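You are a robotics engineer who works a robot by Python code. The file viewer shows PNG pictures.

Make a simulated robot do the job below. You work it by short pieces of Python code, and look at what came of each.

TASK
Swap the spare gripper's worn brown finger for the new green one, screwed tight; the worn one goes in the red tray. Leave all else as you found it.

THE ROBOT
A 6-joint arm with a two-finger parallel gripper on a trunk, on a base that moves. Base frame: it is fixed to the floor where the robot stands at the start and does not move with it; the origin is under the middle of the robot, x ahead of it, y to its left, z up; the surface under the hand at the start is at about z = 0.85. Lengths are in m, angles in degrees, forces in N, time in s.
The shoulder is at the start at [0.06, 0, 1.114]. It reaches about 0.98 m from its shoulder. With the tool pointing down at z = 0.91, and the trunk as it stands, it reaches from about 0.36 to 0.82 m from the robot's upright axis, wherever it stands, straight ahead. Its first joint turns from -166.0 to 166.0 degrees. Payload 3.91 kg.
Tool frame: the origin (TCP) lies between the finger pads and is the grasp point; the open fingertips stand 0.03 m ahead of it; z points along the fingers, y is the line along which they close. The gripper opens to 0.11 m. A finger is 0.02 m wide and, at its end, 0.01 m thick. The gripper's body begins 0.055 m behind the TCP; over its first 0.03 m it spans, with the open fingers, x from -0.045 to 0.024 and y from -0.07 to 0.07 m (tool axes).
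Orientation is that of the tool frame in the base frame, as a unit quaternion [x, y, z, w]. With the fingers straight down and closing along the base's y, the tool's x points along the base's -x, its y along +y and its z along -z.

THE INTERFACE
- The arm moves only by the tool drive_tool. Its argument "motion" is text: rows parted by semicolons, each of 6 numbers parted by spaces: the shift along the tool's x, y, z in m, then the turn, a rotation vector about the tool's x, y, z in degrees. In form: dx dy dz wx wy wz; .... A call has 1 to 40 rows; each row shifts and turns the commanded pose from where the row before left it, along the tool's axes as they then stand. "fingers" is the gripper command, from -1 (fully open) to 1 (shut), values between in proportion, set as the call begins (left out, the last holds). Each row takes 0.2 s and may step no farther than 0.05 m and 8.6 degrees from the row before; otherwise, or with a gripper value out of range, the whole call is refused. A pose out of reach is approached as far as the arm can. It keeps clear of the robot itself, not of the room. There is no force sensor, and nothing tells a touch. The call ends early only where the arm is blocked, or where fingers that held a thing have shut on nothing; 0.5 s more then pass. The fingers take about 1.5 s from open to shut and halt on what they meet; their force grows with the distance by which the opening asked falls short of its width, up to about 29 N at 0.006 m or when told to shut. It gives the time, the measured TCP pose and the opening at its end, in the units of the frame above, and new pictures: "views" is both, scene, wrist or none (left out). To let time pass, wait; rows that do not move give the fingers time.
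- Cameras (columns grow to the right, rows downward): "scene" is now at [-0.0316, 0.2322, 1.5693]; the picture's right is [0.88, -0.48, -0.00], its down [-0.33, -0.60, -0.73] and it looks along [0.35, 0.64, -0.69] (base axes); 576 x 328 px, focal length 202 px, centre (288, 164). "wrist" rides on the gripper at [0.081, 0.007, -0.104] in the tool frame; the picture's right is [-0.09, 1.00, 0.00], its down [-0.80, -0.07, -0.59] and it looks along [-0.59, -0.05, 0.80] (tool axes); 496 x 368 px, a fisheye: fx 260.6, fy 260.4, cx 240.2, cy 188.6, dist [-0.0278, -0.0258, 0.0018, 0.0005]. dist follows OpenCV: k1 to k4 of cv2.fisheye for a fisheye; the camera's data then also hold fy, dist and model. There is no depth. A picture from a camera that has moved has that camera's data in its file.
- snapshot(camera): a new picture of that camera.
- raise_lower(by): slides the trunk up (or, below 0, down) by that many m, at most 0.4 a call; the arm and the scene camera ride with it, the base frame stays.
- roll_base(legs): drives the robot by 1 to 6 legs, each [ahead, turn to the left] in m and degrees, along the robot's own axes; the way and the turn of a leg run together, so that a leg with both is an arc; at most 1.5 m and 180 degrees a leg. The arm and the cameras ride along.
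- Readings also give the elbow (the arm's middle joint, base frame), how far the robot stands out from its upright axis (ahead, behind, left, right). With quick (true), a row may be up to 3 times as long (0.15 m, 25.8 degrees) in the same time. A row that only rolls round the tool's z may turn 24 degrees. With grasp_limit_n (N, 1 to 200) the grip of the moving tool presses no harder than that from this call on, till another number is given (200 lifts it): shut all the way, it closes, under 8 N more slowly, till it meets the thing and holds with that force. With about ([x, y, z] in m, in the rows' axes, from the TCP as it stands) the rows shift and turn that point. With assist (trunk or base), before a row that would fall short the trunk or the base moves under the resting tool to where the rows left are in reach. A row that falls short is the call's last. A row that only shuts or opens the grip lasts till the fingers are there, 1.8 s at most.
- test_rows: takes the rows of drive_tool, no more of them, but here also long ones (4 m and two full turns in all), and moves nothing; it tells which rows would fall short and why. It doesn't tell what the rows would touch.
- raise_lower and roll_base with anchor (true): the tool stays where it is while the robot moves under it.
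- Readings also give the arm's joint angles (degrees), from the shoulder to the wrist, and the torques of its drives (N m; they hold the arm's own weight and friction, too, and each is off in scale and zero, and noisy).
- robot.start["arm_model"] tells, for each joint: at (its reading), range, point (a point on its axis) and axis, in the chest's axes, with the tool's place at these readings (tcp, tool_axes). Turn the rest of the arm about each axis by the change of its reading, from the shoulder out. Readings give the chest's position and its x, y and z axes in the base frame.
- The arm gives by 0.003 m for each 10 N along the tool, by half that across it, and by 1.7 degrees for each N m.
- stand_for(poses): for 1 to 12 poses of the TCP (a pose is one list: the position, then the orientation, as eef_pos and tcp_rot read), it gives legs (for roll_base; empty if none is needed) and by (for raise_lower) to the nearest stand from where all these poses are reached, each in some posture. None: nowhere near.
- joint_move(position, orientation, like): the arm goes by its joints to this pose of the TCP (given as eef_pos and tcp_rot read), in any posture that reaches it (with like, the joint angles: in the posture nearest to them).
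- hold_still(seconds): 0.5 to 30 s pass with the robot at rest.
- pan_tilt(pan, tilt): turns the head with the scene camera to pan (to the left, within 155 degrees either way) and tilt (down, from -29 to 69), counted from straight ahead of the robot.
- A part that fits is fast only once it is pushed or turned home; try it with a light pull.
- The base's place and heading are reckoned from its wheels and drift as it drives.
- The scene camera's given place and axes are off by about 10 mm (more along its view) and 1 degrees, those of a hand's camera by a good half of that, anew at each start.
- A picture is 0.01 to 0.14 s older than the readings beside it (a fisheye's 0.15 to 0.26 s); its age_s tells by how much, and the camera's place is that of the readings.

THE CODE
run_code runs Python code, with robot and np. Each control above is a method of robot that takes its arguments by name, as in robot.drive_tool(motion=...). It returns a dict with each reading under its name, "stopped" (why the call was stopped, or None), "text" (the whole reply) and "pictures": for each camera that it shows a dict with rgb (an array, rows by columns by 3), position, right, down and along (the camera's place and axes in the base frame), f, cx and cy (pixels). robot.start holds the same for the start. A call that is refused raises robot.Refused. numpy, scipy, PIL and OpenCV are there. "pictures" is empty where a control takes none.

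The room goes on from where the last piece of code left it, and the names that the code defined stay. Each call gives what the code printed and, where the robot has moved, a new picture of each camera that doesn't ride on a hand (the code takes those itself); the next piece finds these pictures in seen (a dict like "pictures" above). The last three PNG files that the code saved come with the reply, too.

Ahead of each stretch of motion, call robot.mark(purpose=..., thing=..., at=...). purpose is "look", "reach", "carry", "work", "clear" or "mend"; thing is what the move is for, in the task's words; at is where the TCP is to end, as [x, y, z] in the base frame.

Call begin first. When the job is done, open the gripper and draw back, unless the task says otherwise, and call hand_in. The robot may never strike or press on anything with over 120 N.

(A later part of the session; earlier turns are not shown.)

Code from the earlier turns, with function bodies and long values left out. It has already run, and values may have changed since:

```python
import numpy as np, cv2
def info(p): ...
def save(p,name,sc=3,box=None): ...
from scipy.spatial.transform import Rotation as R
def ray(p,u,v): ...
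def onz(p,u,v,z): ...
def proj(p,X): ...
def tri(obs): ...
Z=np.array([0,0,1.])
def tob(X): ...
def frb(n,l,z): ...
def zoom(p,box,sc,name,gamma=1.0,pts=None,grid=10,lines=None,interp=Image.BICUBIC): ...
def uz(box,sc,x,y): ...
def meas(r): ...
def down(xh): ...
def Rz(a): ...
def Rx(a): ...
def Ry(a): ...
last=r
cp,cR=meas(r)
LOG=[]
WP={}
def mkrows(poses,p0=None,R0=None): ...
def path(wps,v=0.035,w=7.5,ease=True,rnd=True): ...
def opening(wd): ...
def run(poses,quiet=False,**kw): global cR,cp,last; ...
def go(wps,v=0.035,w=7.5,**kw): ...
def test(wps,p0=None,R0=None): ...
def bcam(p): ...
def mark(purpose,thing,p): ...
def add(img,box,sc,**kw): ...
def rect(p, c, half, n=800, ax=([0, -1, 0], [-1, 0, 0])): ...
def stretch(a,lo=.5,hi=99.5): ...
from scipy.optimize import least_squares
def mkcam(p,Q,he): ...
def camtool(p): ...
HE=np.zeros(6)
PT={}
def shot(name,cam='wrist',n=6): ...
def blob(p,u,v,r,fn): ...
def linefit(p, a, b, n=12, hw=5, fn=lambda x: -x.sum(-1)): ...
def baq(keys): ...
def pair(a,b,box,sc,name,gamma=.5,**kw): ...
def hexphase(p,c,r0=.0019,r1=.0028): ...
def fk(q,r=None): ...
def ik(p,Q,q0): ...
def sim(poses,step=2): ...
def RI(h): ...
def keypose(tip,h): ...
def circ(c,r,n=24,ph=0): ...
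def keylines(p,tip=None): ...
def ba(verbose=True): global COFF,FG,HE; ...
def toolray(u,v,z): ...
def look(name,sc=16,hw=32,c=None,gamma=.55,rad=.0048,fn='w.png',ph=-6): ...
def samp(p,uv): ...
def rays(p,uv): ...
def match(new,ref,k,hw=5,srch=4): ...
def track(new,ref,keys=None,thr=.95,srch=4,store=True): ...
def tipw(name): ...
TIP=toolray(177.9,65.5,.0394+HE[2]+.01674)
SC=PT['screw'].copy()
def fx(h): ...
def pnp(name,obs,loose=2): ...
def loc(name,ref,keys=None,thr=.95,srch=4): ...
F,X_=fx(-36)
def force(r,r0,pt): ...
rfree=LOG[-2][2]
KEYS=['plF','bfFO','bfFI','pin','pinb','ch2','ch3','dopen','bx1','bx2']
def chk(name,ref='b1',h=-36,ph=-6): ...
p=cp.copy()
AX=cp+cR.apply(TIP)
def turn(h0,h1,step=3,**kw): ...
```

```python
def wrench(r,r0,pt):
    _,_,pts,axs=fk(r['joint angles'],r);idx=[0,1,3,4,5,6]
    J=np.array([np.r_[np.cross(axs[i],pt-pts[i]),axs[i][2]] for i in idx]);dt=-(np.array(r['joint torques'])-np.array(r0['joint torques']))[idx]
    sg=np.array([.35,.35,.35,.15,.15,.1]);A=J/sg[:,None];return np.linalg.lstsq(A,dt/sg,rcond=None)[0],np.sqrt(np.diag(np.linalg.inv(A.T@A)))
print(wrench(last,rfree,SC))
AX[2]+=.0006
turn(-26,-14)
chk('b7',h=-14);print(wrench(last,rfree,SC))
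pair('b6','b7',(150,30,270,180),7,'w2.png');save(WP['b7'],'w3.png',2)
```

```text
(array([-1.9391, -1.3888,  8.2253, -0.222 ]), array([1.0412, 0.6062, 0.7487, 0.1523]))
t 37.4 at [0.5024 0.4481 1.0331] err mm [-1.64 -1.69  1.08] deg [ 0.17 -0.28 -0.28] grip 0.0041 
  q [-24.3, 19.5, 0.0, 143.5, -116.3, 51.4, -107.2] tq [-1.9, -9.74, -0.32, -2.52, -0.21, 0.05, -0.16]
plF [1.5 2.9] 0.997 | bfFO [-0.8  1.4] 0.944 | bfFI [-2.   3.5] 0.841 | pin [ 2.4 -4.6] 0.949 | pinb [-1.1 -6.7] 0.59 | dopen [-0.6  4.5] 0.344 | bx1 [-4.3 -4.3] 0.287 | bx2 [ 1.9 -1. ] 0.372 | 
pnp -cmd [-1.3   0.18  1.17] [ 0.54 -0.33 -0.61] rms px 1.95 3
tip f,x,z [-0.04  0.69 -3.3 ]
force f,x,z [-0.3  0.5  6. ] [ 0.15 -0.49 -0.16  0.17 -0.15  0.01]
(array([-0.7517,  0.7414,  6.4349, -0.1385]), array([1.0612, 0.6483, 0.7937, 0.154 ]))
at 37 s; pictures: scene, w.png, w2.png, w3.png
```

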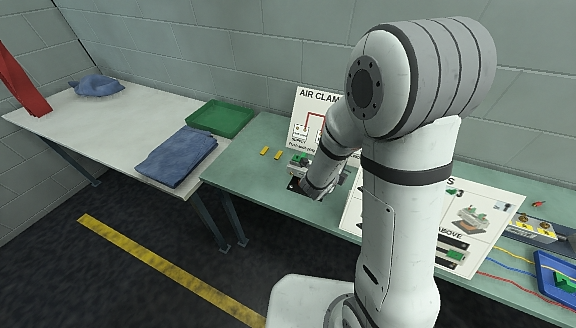

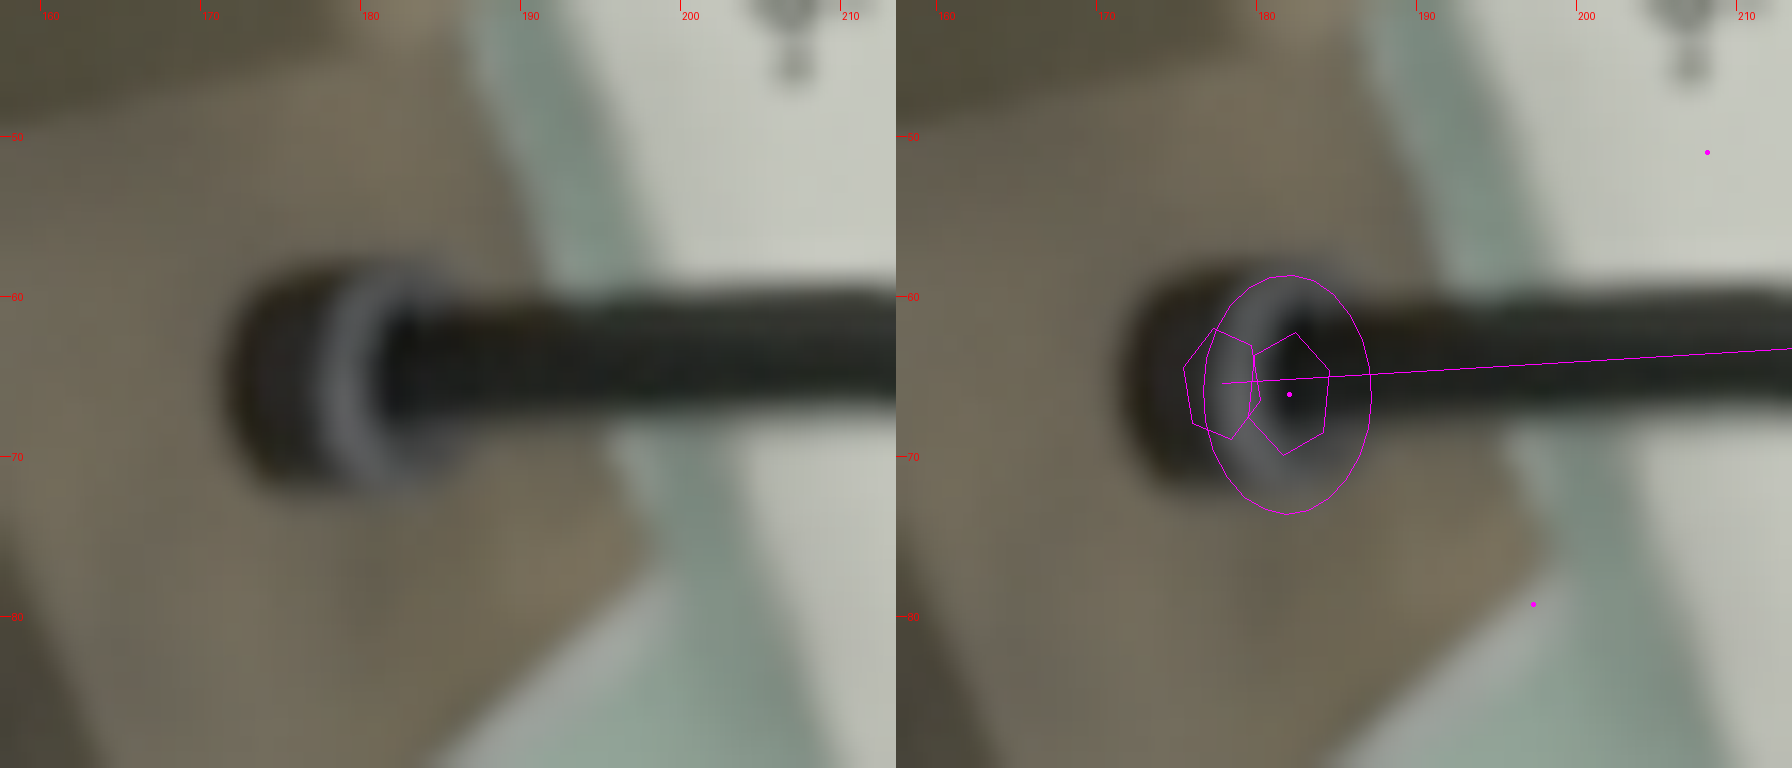

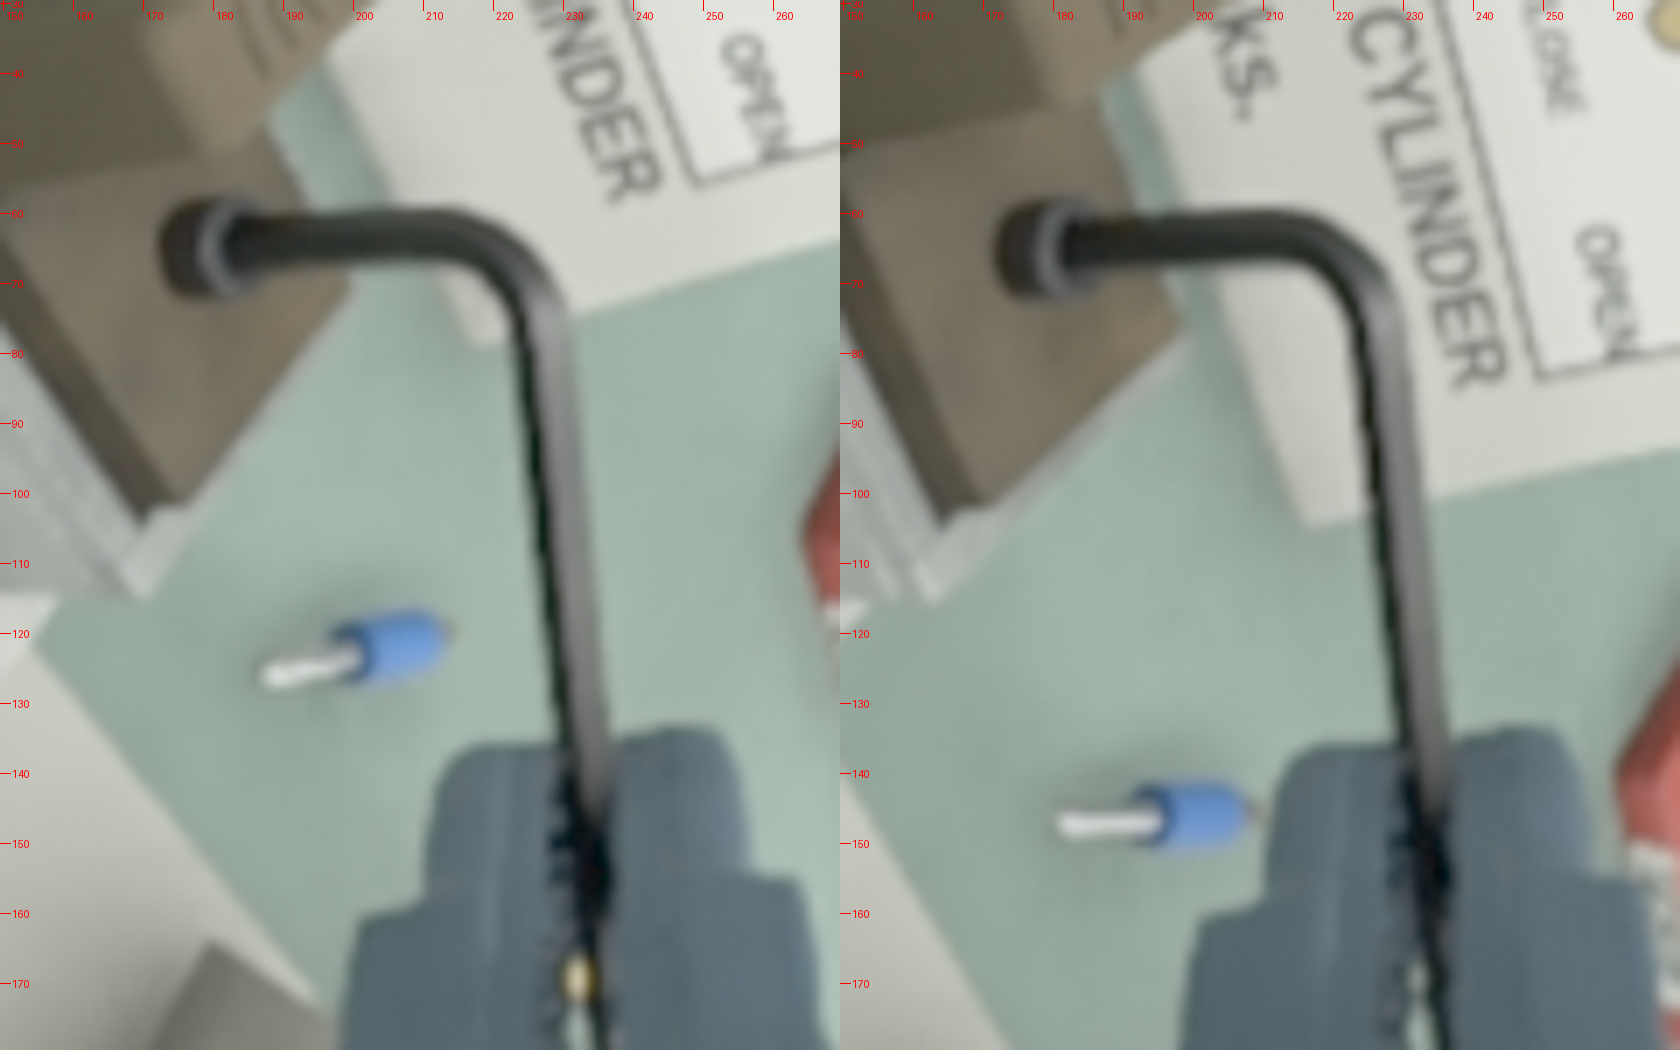

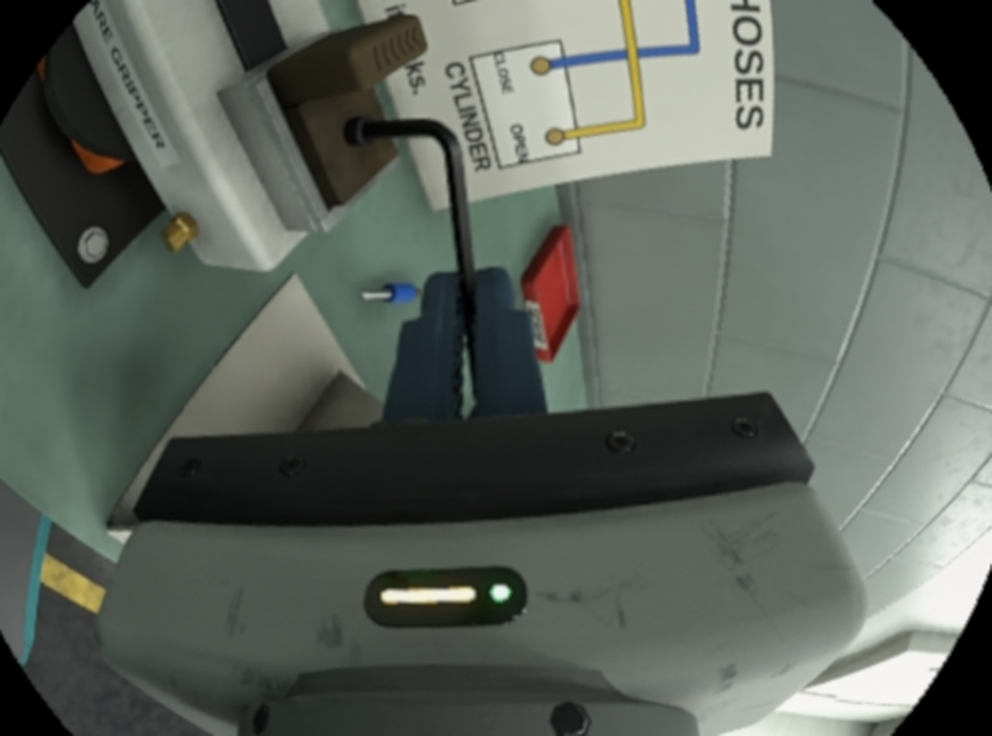

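```python
loc('b7','b1',['plF','bfFO','pin','dopen','bx1','bx2','dot'],thr=.9,srch=9)
print((tipw('b7')-SC)*1e3)
print(onz(WP['b7'],297/2-.5,273/2-.5,.853),onz(WP['a0'],373/2.5-.5,292/2.5-.5,.853),onz(WP['a1'],786/6-.5,223/6-.5,.853))
for n in('b0','b1','b2','b3','b4','b5','b6','b7'):
    w=WP[n];a,Q=camtool(w);print(n,'cam-cmd',np.round((a-w['cp'])*1e3,1),np.round((Q*w['cR'].inv()).as_rotvec(degrees=True),2),'vis-cmd',np.round((w['T'][0]-w['cp'])*1e3,1),np.round((w['T'][1]*w['cR'].inv()).as_rotvec(degrees=True),2))
for c,q,r in LOG[-9:]: print(r['robot x, y, heading'],r['chest position'],np.round((fk(r['joint angles'],r)[1]*q.inv()).as_rotvec(degrees=True),2))
zoom(WP['b7'],(0,0,320,200),4,'w.png',.6,pts=proj(WP['b7'],[PT[k] for k in PT]))
```

```text
plF [0.3 1.1] 0.998 | bfFO [-1.1  0.2] 0.948 | pin [ 1.4 -4.8] 0.962 | dopen [ 0.6 -6.3] 0.986 | bx1 [ 0.7 -5.9] 0.985 | bx2 [ 0.7 -6.5] 0.979 | dot [-0.3 -4.9] 0.994 | 
pnp -cmd [-1.39  0.16  0.19] [ 0.38 -0.22 -2.58] rms px 0.18 7
[ 1.6475 -0.6631 -4.4961]
[0.5737 0.3891 0.853 ] [0.5724 0.3891 0.853 ] [0.5729 0.3893 0.853 ]
b0 cam-cmd [-0.4 -0.8 -0.7] [ 0.23 -0.16 -0.17] vis-cmd [-0.4  0.1 -1. ] [ 0.25 -0.1  -0.15]
b1 cam-cmd [-0.4 -0.3  0.3] [ 0.23 -0.16 -0.15] vis-cmd [ 0.  -0.5  0.4] [ 0.21 -0.17 -0.16]
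b2 cam-cmd [ 0.6 -0.6  0.8] [ 0.22 -0.2   0.1 ] vis-cmd [ 0.2 -1.2  0.8] [ 0.27 -0.21 -0.09]
b3 cam-cmd [ 0.  -0.5  0.9] [ 0.11 -0.14  0.19] vis-cmd [ 0.1 -1.2  0.4] [ 0.24 -0.03  0.21]
b4 cam-cmd [-0.4 -0.5  1.9] [ 0.19 -0.38  0.08] vis-cmd [-0.2 -0.6  1.1] [ 0.25 -0.24  0.07]
b5 cam-cmd [-0.7 -0.7  2.5] [ 0.3  -0.6   0.05] vis-cmd [-0.3 -0.9  1.4] [ 0.29 -0.39  0.07]
b6 cam-cmd [-2.5  0.3  2. ] [ 0.25 -0.62 -0.19] vis-cmd [-1.4 -0.1  1.1] [ 0.25 -0.6  -0.95]
b7 cam-cmd [-1.  -1.1  1.9] [ 0.27 -0.38 -0.15] vis-cmd [-1.4  0.2  0.2] [ 0.38 -0.22 -2.58]
[-0.0714, 0.2694, 37.3] [-0.0706, 0.2673, 1.1132] [ 0.13 -0.21  0.33]
[-0.0714, 0.2694, 37.3] [-0.0706, 0.2674, 1.1132] [ 0.21 -0.11 -0.13]
[-0.0714, 0.2694, 37.3] [-0.0706, 0.2672, 1.1132] [ 0.13 -0.13 -0.09]
[-0.0714, 0.2694, 37.3] [-0.0706, 0.2672, 1.1133] [ 0.23 -0.24 -0.02]
[-0.0714, 0.2694, 37.3] [-0.0706, 0.267, 1.1132] [ 0.07 -0.03  0.26]
[-0.0714, 0.2694, 37.3] [-0.0708, 0.2669, 1.1133] [ 0.19 -0.33  0.15]
[-0.0714, 0.2694, 37.3] [-0.071, 0.2667, 1.1133] [ 0.35 -0.52  0.08]
[-0.0714, 0.2694, 37.3] [-0.0709, 0.2666, 1.1133] [ 0.13 -0.69 -0.14]
[-0.0714, 0.2694, 37.3] [-0.0707, 0.2666, 1.1133] [ 0.25 -0.37 -0.11]
at 37 s; pictures: w.png
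```

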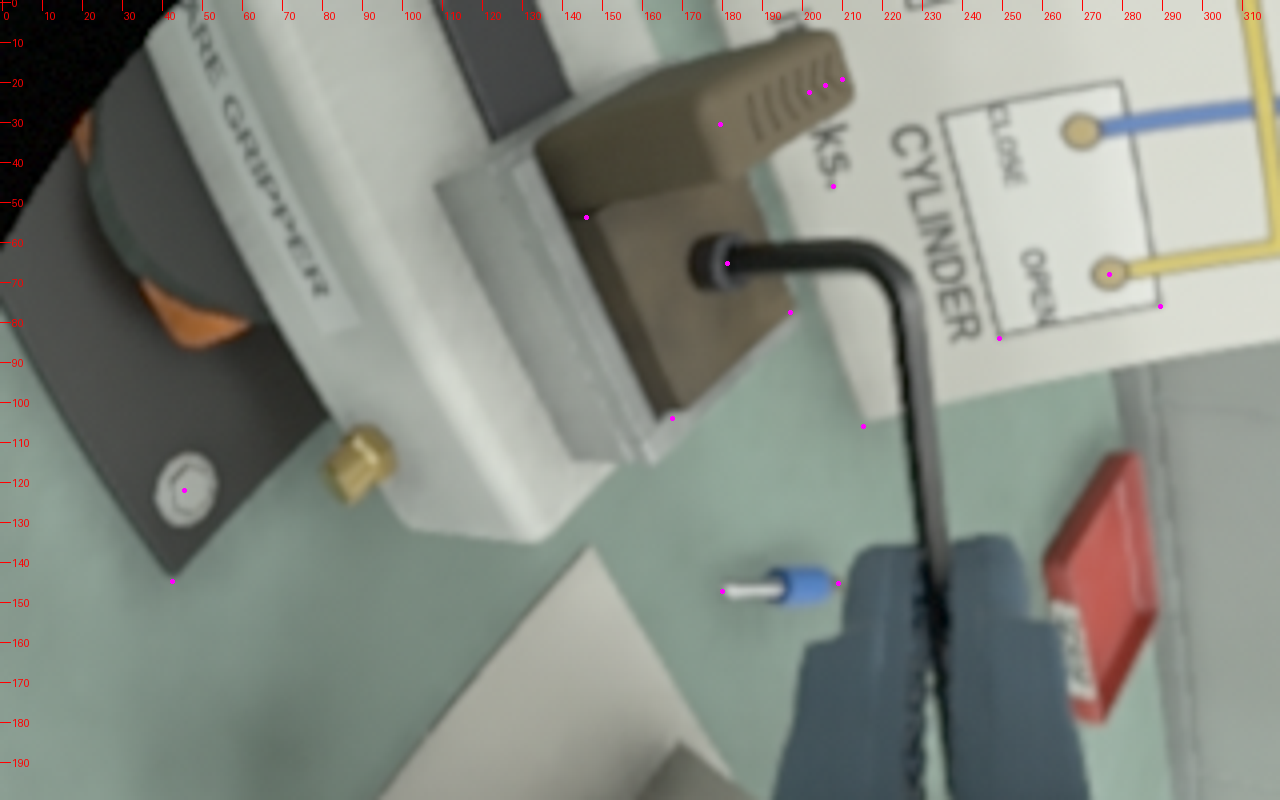

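```python
shot('b8');print(WP['b8']['age_s'],WP['b7']['age_s'])
loc('b8','b1',['plF','bfFO','pin','dopen','bx1','bx2','dot'],thr=.9,srch=8)
last=robot.hold_still(seconds=.5);print(last['clock'],last['joint torques'])
shot('b9');loc('b9','b1',['plF','bfFO','pin','dopen','bx1','bx2','dot'],thr=.9,srch=8)
print(wrench(last,rfree,SC))
pair('b7','b9',(150,30,270,180),7,'w2.png')
```

```text
0.245 0.245
plF [1.5 2.9] 0.997 | bfFO [-0.8  1.4] 0.944 | pin [ 2.3 -4.9] 0.962 | dopen [ 0.6 -7.1] 0.986 | bx1 [ 0.9 -6.5] 0.985 | bx2 [ 0.8 -7.4] 0.978 | dot [-0.5 -5. ] 0.993 | 
pnp -cmd [-1.35  0.14  0.18] [ 0.37 -0.22 -2.58] rms px 0.19 7
37.9 [-2.29, -9.28, -0.28, -2.94, -0.27, 0.0, -0.12]
plF [-0.6  0.7] 0.998 | bfFO [-1.9  1.2] 0.937 | pin [ 0.1 -0.1] 0.985 | dopen [ 0.1 -0.4] 0.988 | bx1 [ 0.1 -0.4] 0.989 | bx2 [ 0.2 -0.5] 0.983 | dot [-0.2 -0.2] 0.995 | 
pnp -cmd [ 0.18 -0.82  0.75] [ 0.23 -0.22 -0.26] rms px 0.11 7
(array([-1.795 , -0.349 ,  7.4337, -0.0563]), array([1.0614, 0.648 , 0.7934, 0.154 ]))
at 38 s; pictures: scene, w2.png
```

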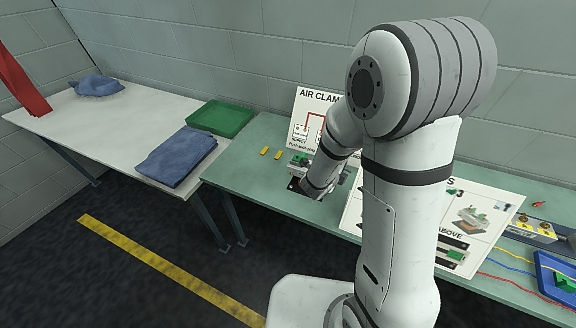

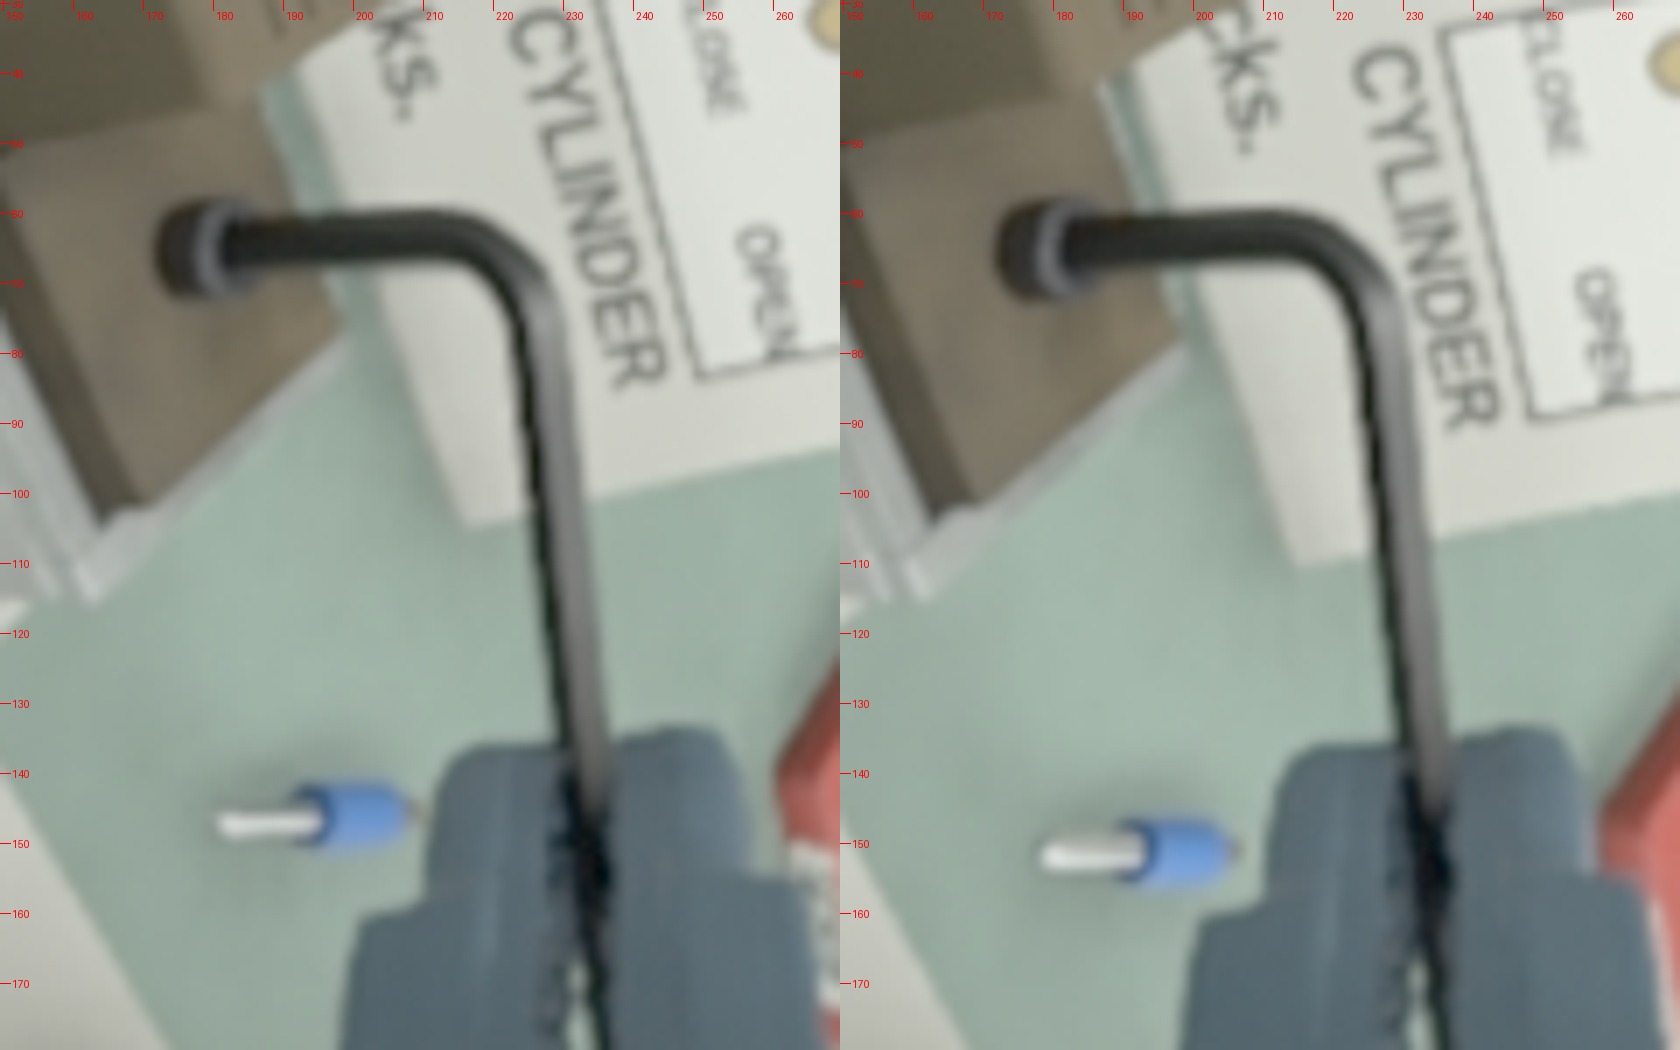

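```python
_run=run
def run(poses,settle=True,**kw):
    poses=list(poses)
    return _run(poses+([poses[-1]] if settle else []),**kw)
c=mkcam(np.zeros(3),R.identity(),HE)
def ftri(obs):
    s_=least_squares(lambda X:np.concatenate([proj(c,[X[0],sg*(w_/2+X[1]),X[2]])[0]-uv for sg,w_,uv in obs]),[.01,.01,0.]);return np.round(s_.x*1e3,1),np.round(s_.fun,1)
print('step inner',ftri([(1,.11,(347,147.5)),(1,.03,(280,153)),(1,.0081,(260.7,153.5)),(-1,.11,(124,167.5)),(-1,.03,(187.8,160.5))]))
print('step outer',ftri([(1,.11,(356.5,149)),(1,.03,(288.5,153.3)),(1,.0081,(268.3,153.7)),(-1,.11,(114.5,170.5)),(-1,.03,(178.3,162.5))]))
print('tip outer',ftri([(1,.11,(334,129.5)),(1,.03,(274,133)),(1,.0081,(257,134)),(-1,.11,(136.5,147.5)),(-1,.03,(194.5,139.5))]))
H2=-80
test([keypose(AX+Z*.009,-14)]+[keypose(AX+Z*.009,h) for h in(-36,-58,H2)])
mark('work','hex key in the screw',keypose(AX,H2)[0])
poses=[keypose(AX+Z*.002,-15),keypose(AX+Z*.006,-16),keypose(AX+Z*.0095,-17)]+[keypose(AX+Z*.0105,h) for h in(-22,-30,-38,-46,-54,-62,-70,-76)]+[keypose(AX+Z*.009,H2)]
run(poses);rfree2=last
shot('b10');save(WP['b10'],'w3.png',2);look('b10',ph=10)
```

```text
step inner (array([ 7.4, 11.1,  5.6]), array([ 0.1,  0.6, -0.1, -0.9, -0.5,  0.1,  0.6,  0.3, -0.9, -0.1]))
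step outer (array([ 9.6, 14.9,  0.3]), array([ 0.4, -0.1, -0.1, -0.5, -0.3,  0.6,  0.5, -0.3, -0.5,  0.2]))
tip outer (array([ 8.4, 10.7, 29.8]), array([-0.3,  0. , -0.2, -0.4, -0.5, -0.1,  0.4,  0.1, -1.3,  0.6]))
every row is in reach
t 41.0 at [0.4764 0.5086 1.042 ] err mm [-1.74 -1.15  0.98] deg [0.1  0.03 0.25] grip 0.0041 
  q [-32.3, 36.8, 0.0, 104.9, -43.4, 86.2, -119.5] tq [-1.38, -18.48, -0.33, -5.39, -0.55, 0.95, 0.07]
at 41 s; pictures: scene, w3.png, w.png
```

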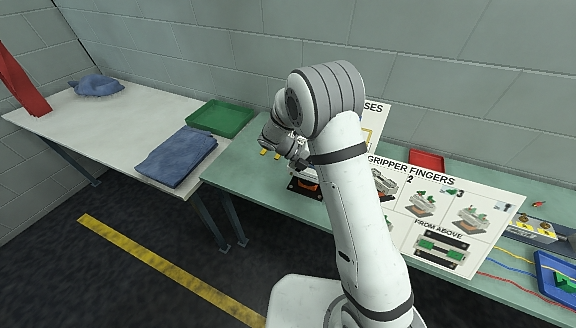

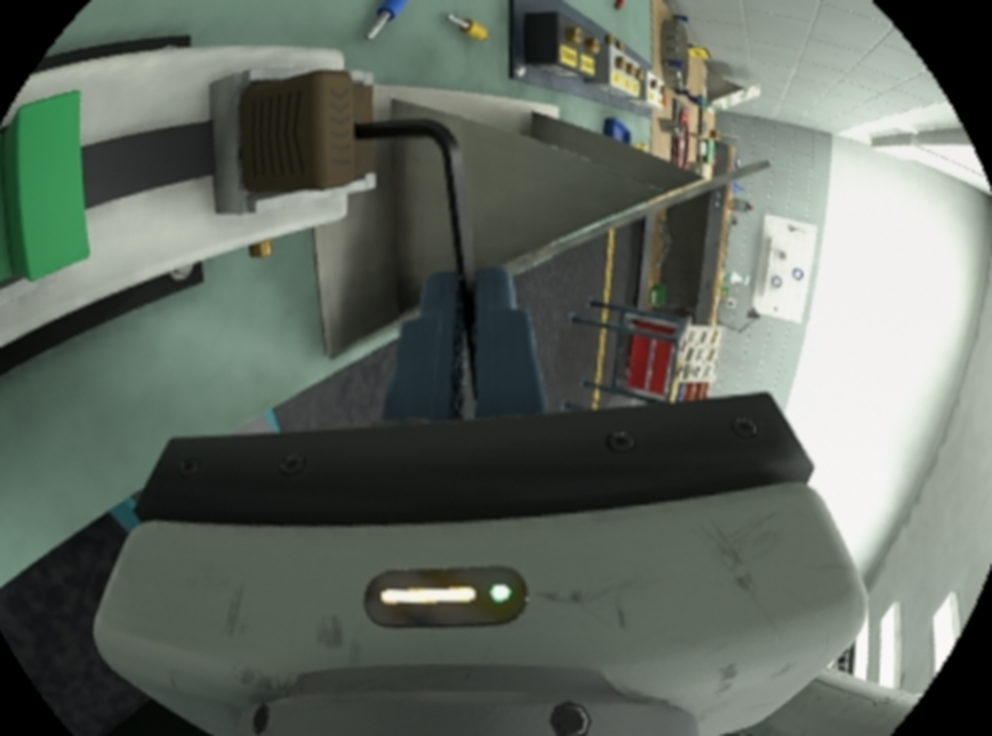

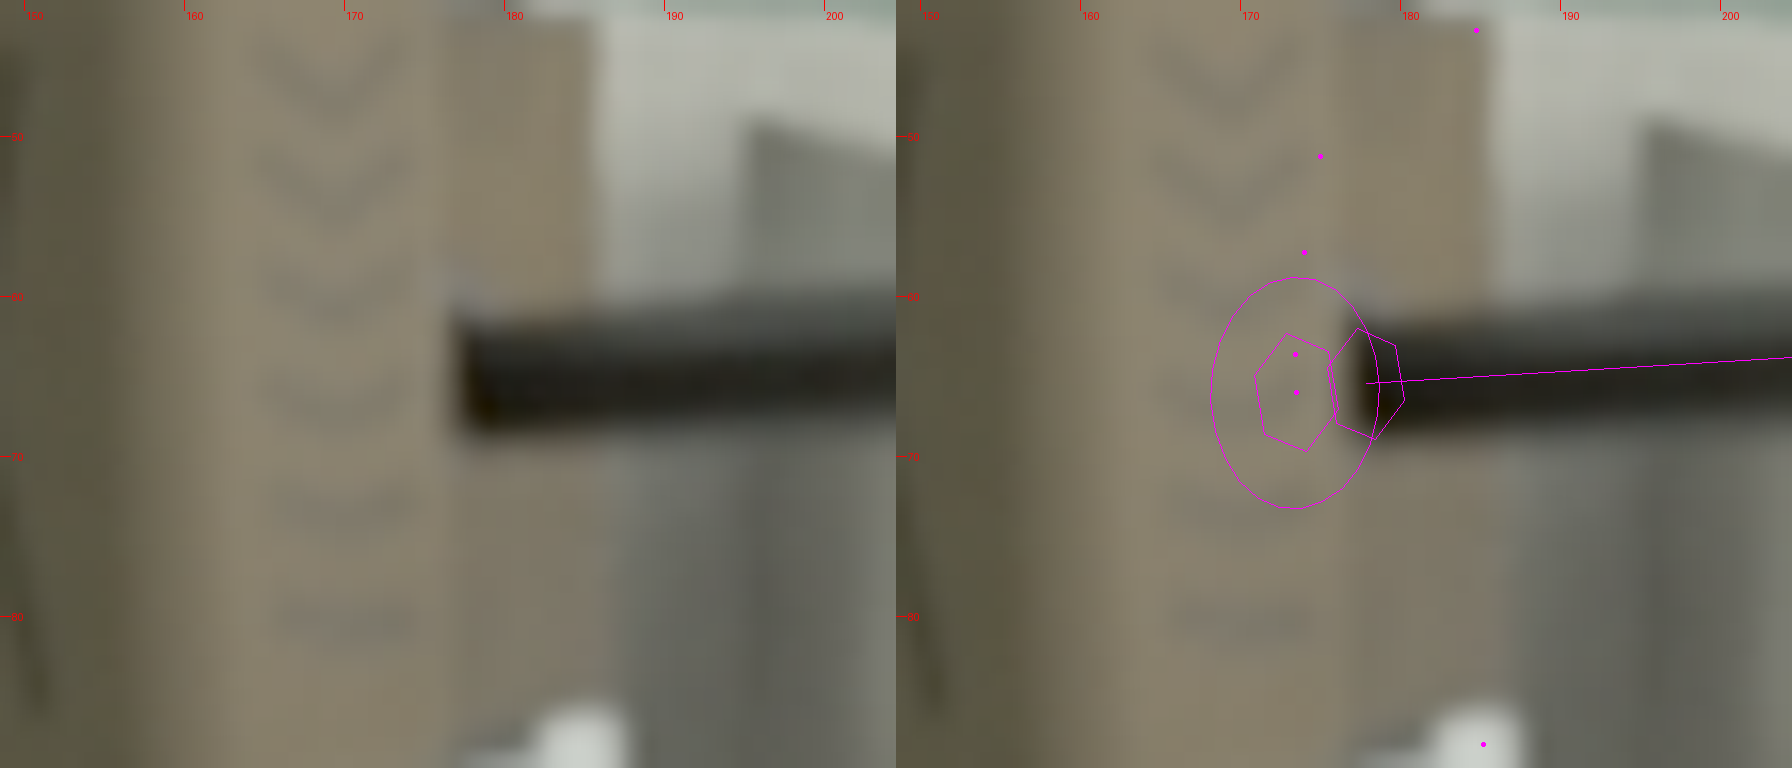

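```python
zoom(WP['b10'],(0,0,240,190),6,'w.png',.6,pts=proj(WP['b10'],[PT[k] for k in PT]))
zoom(WP['b9'],(90,0,230,130),9,'w2.png',.6,pts=proj(WP['b9'],[PT[k] for k in PT]))
```

```text
at 41 s; pictures: w.png, w2.png
```

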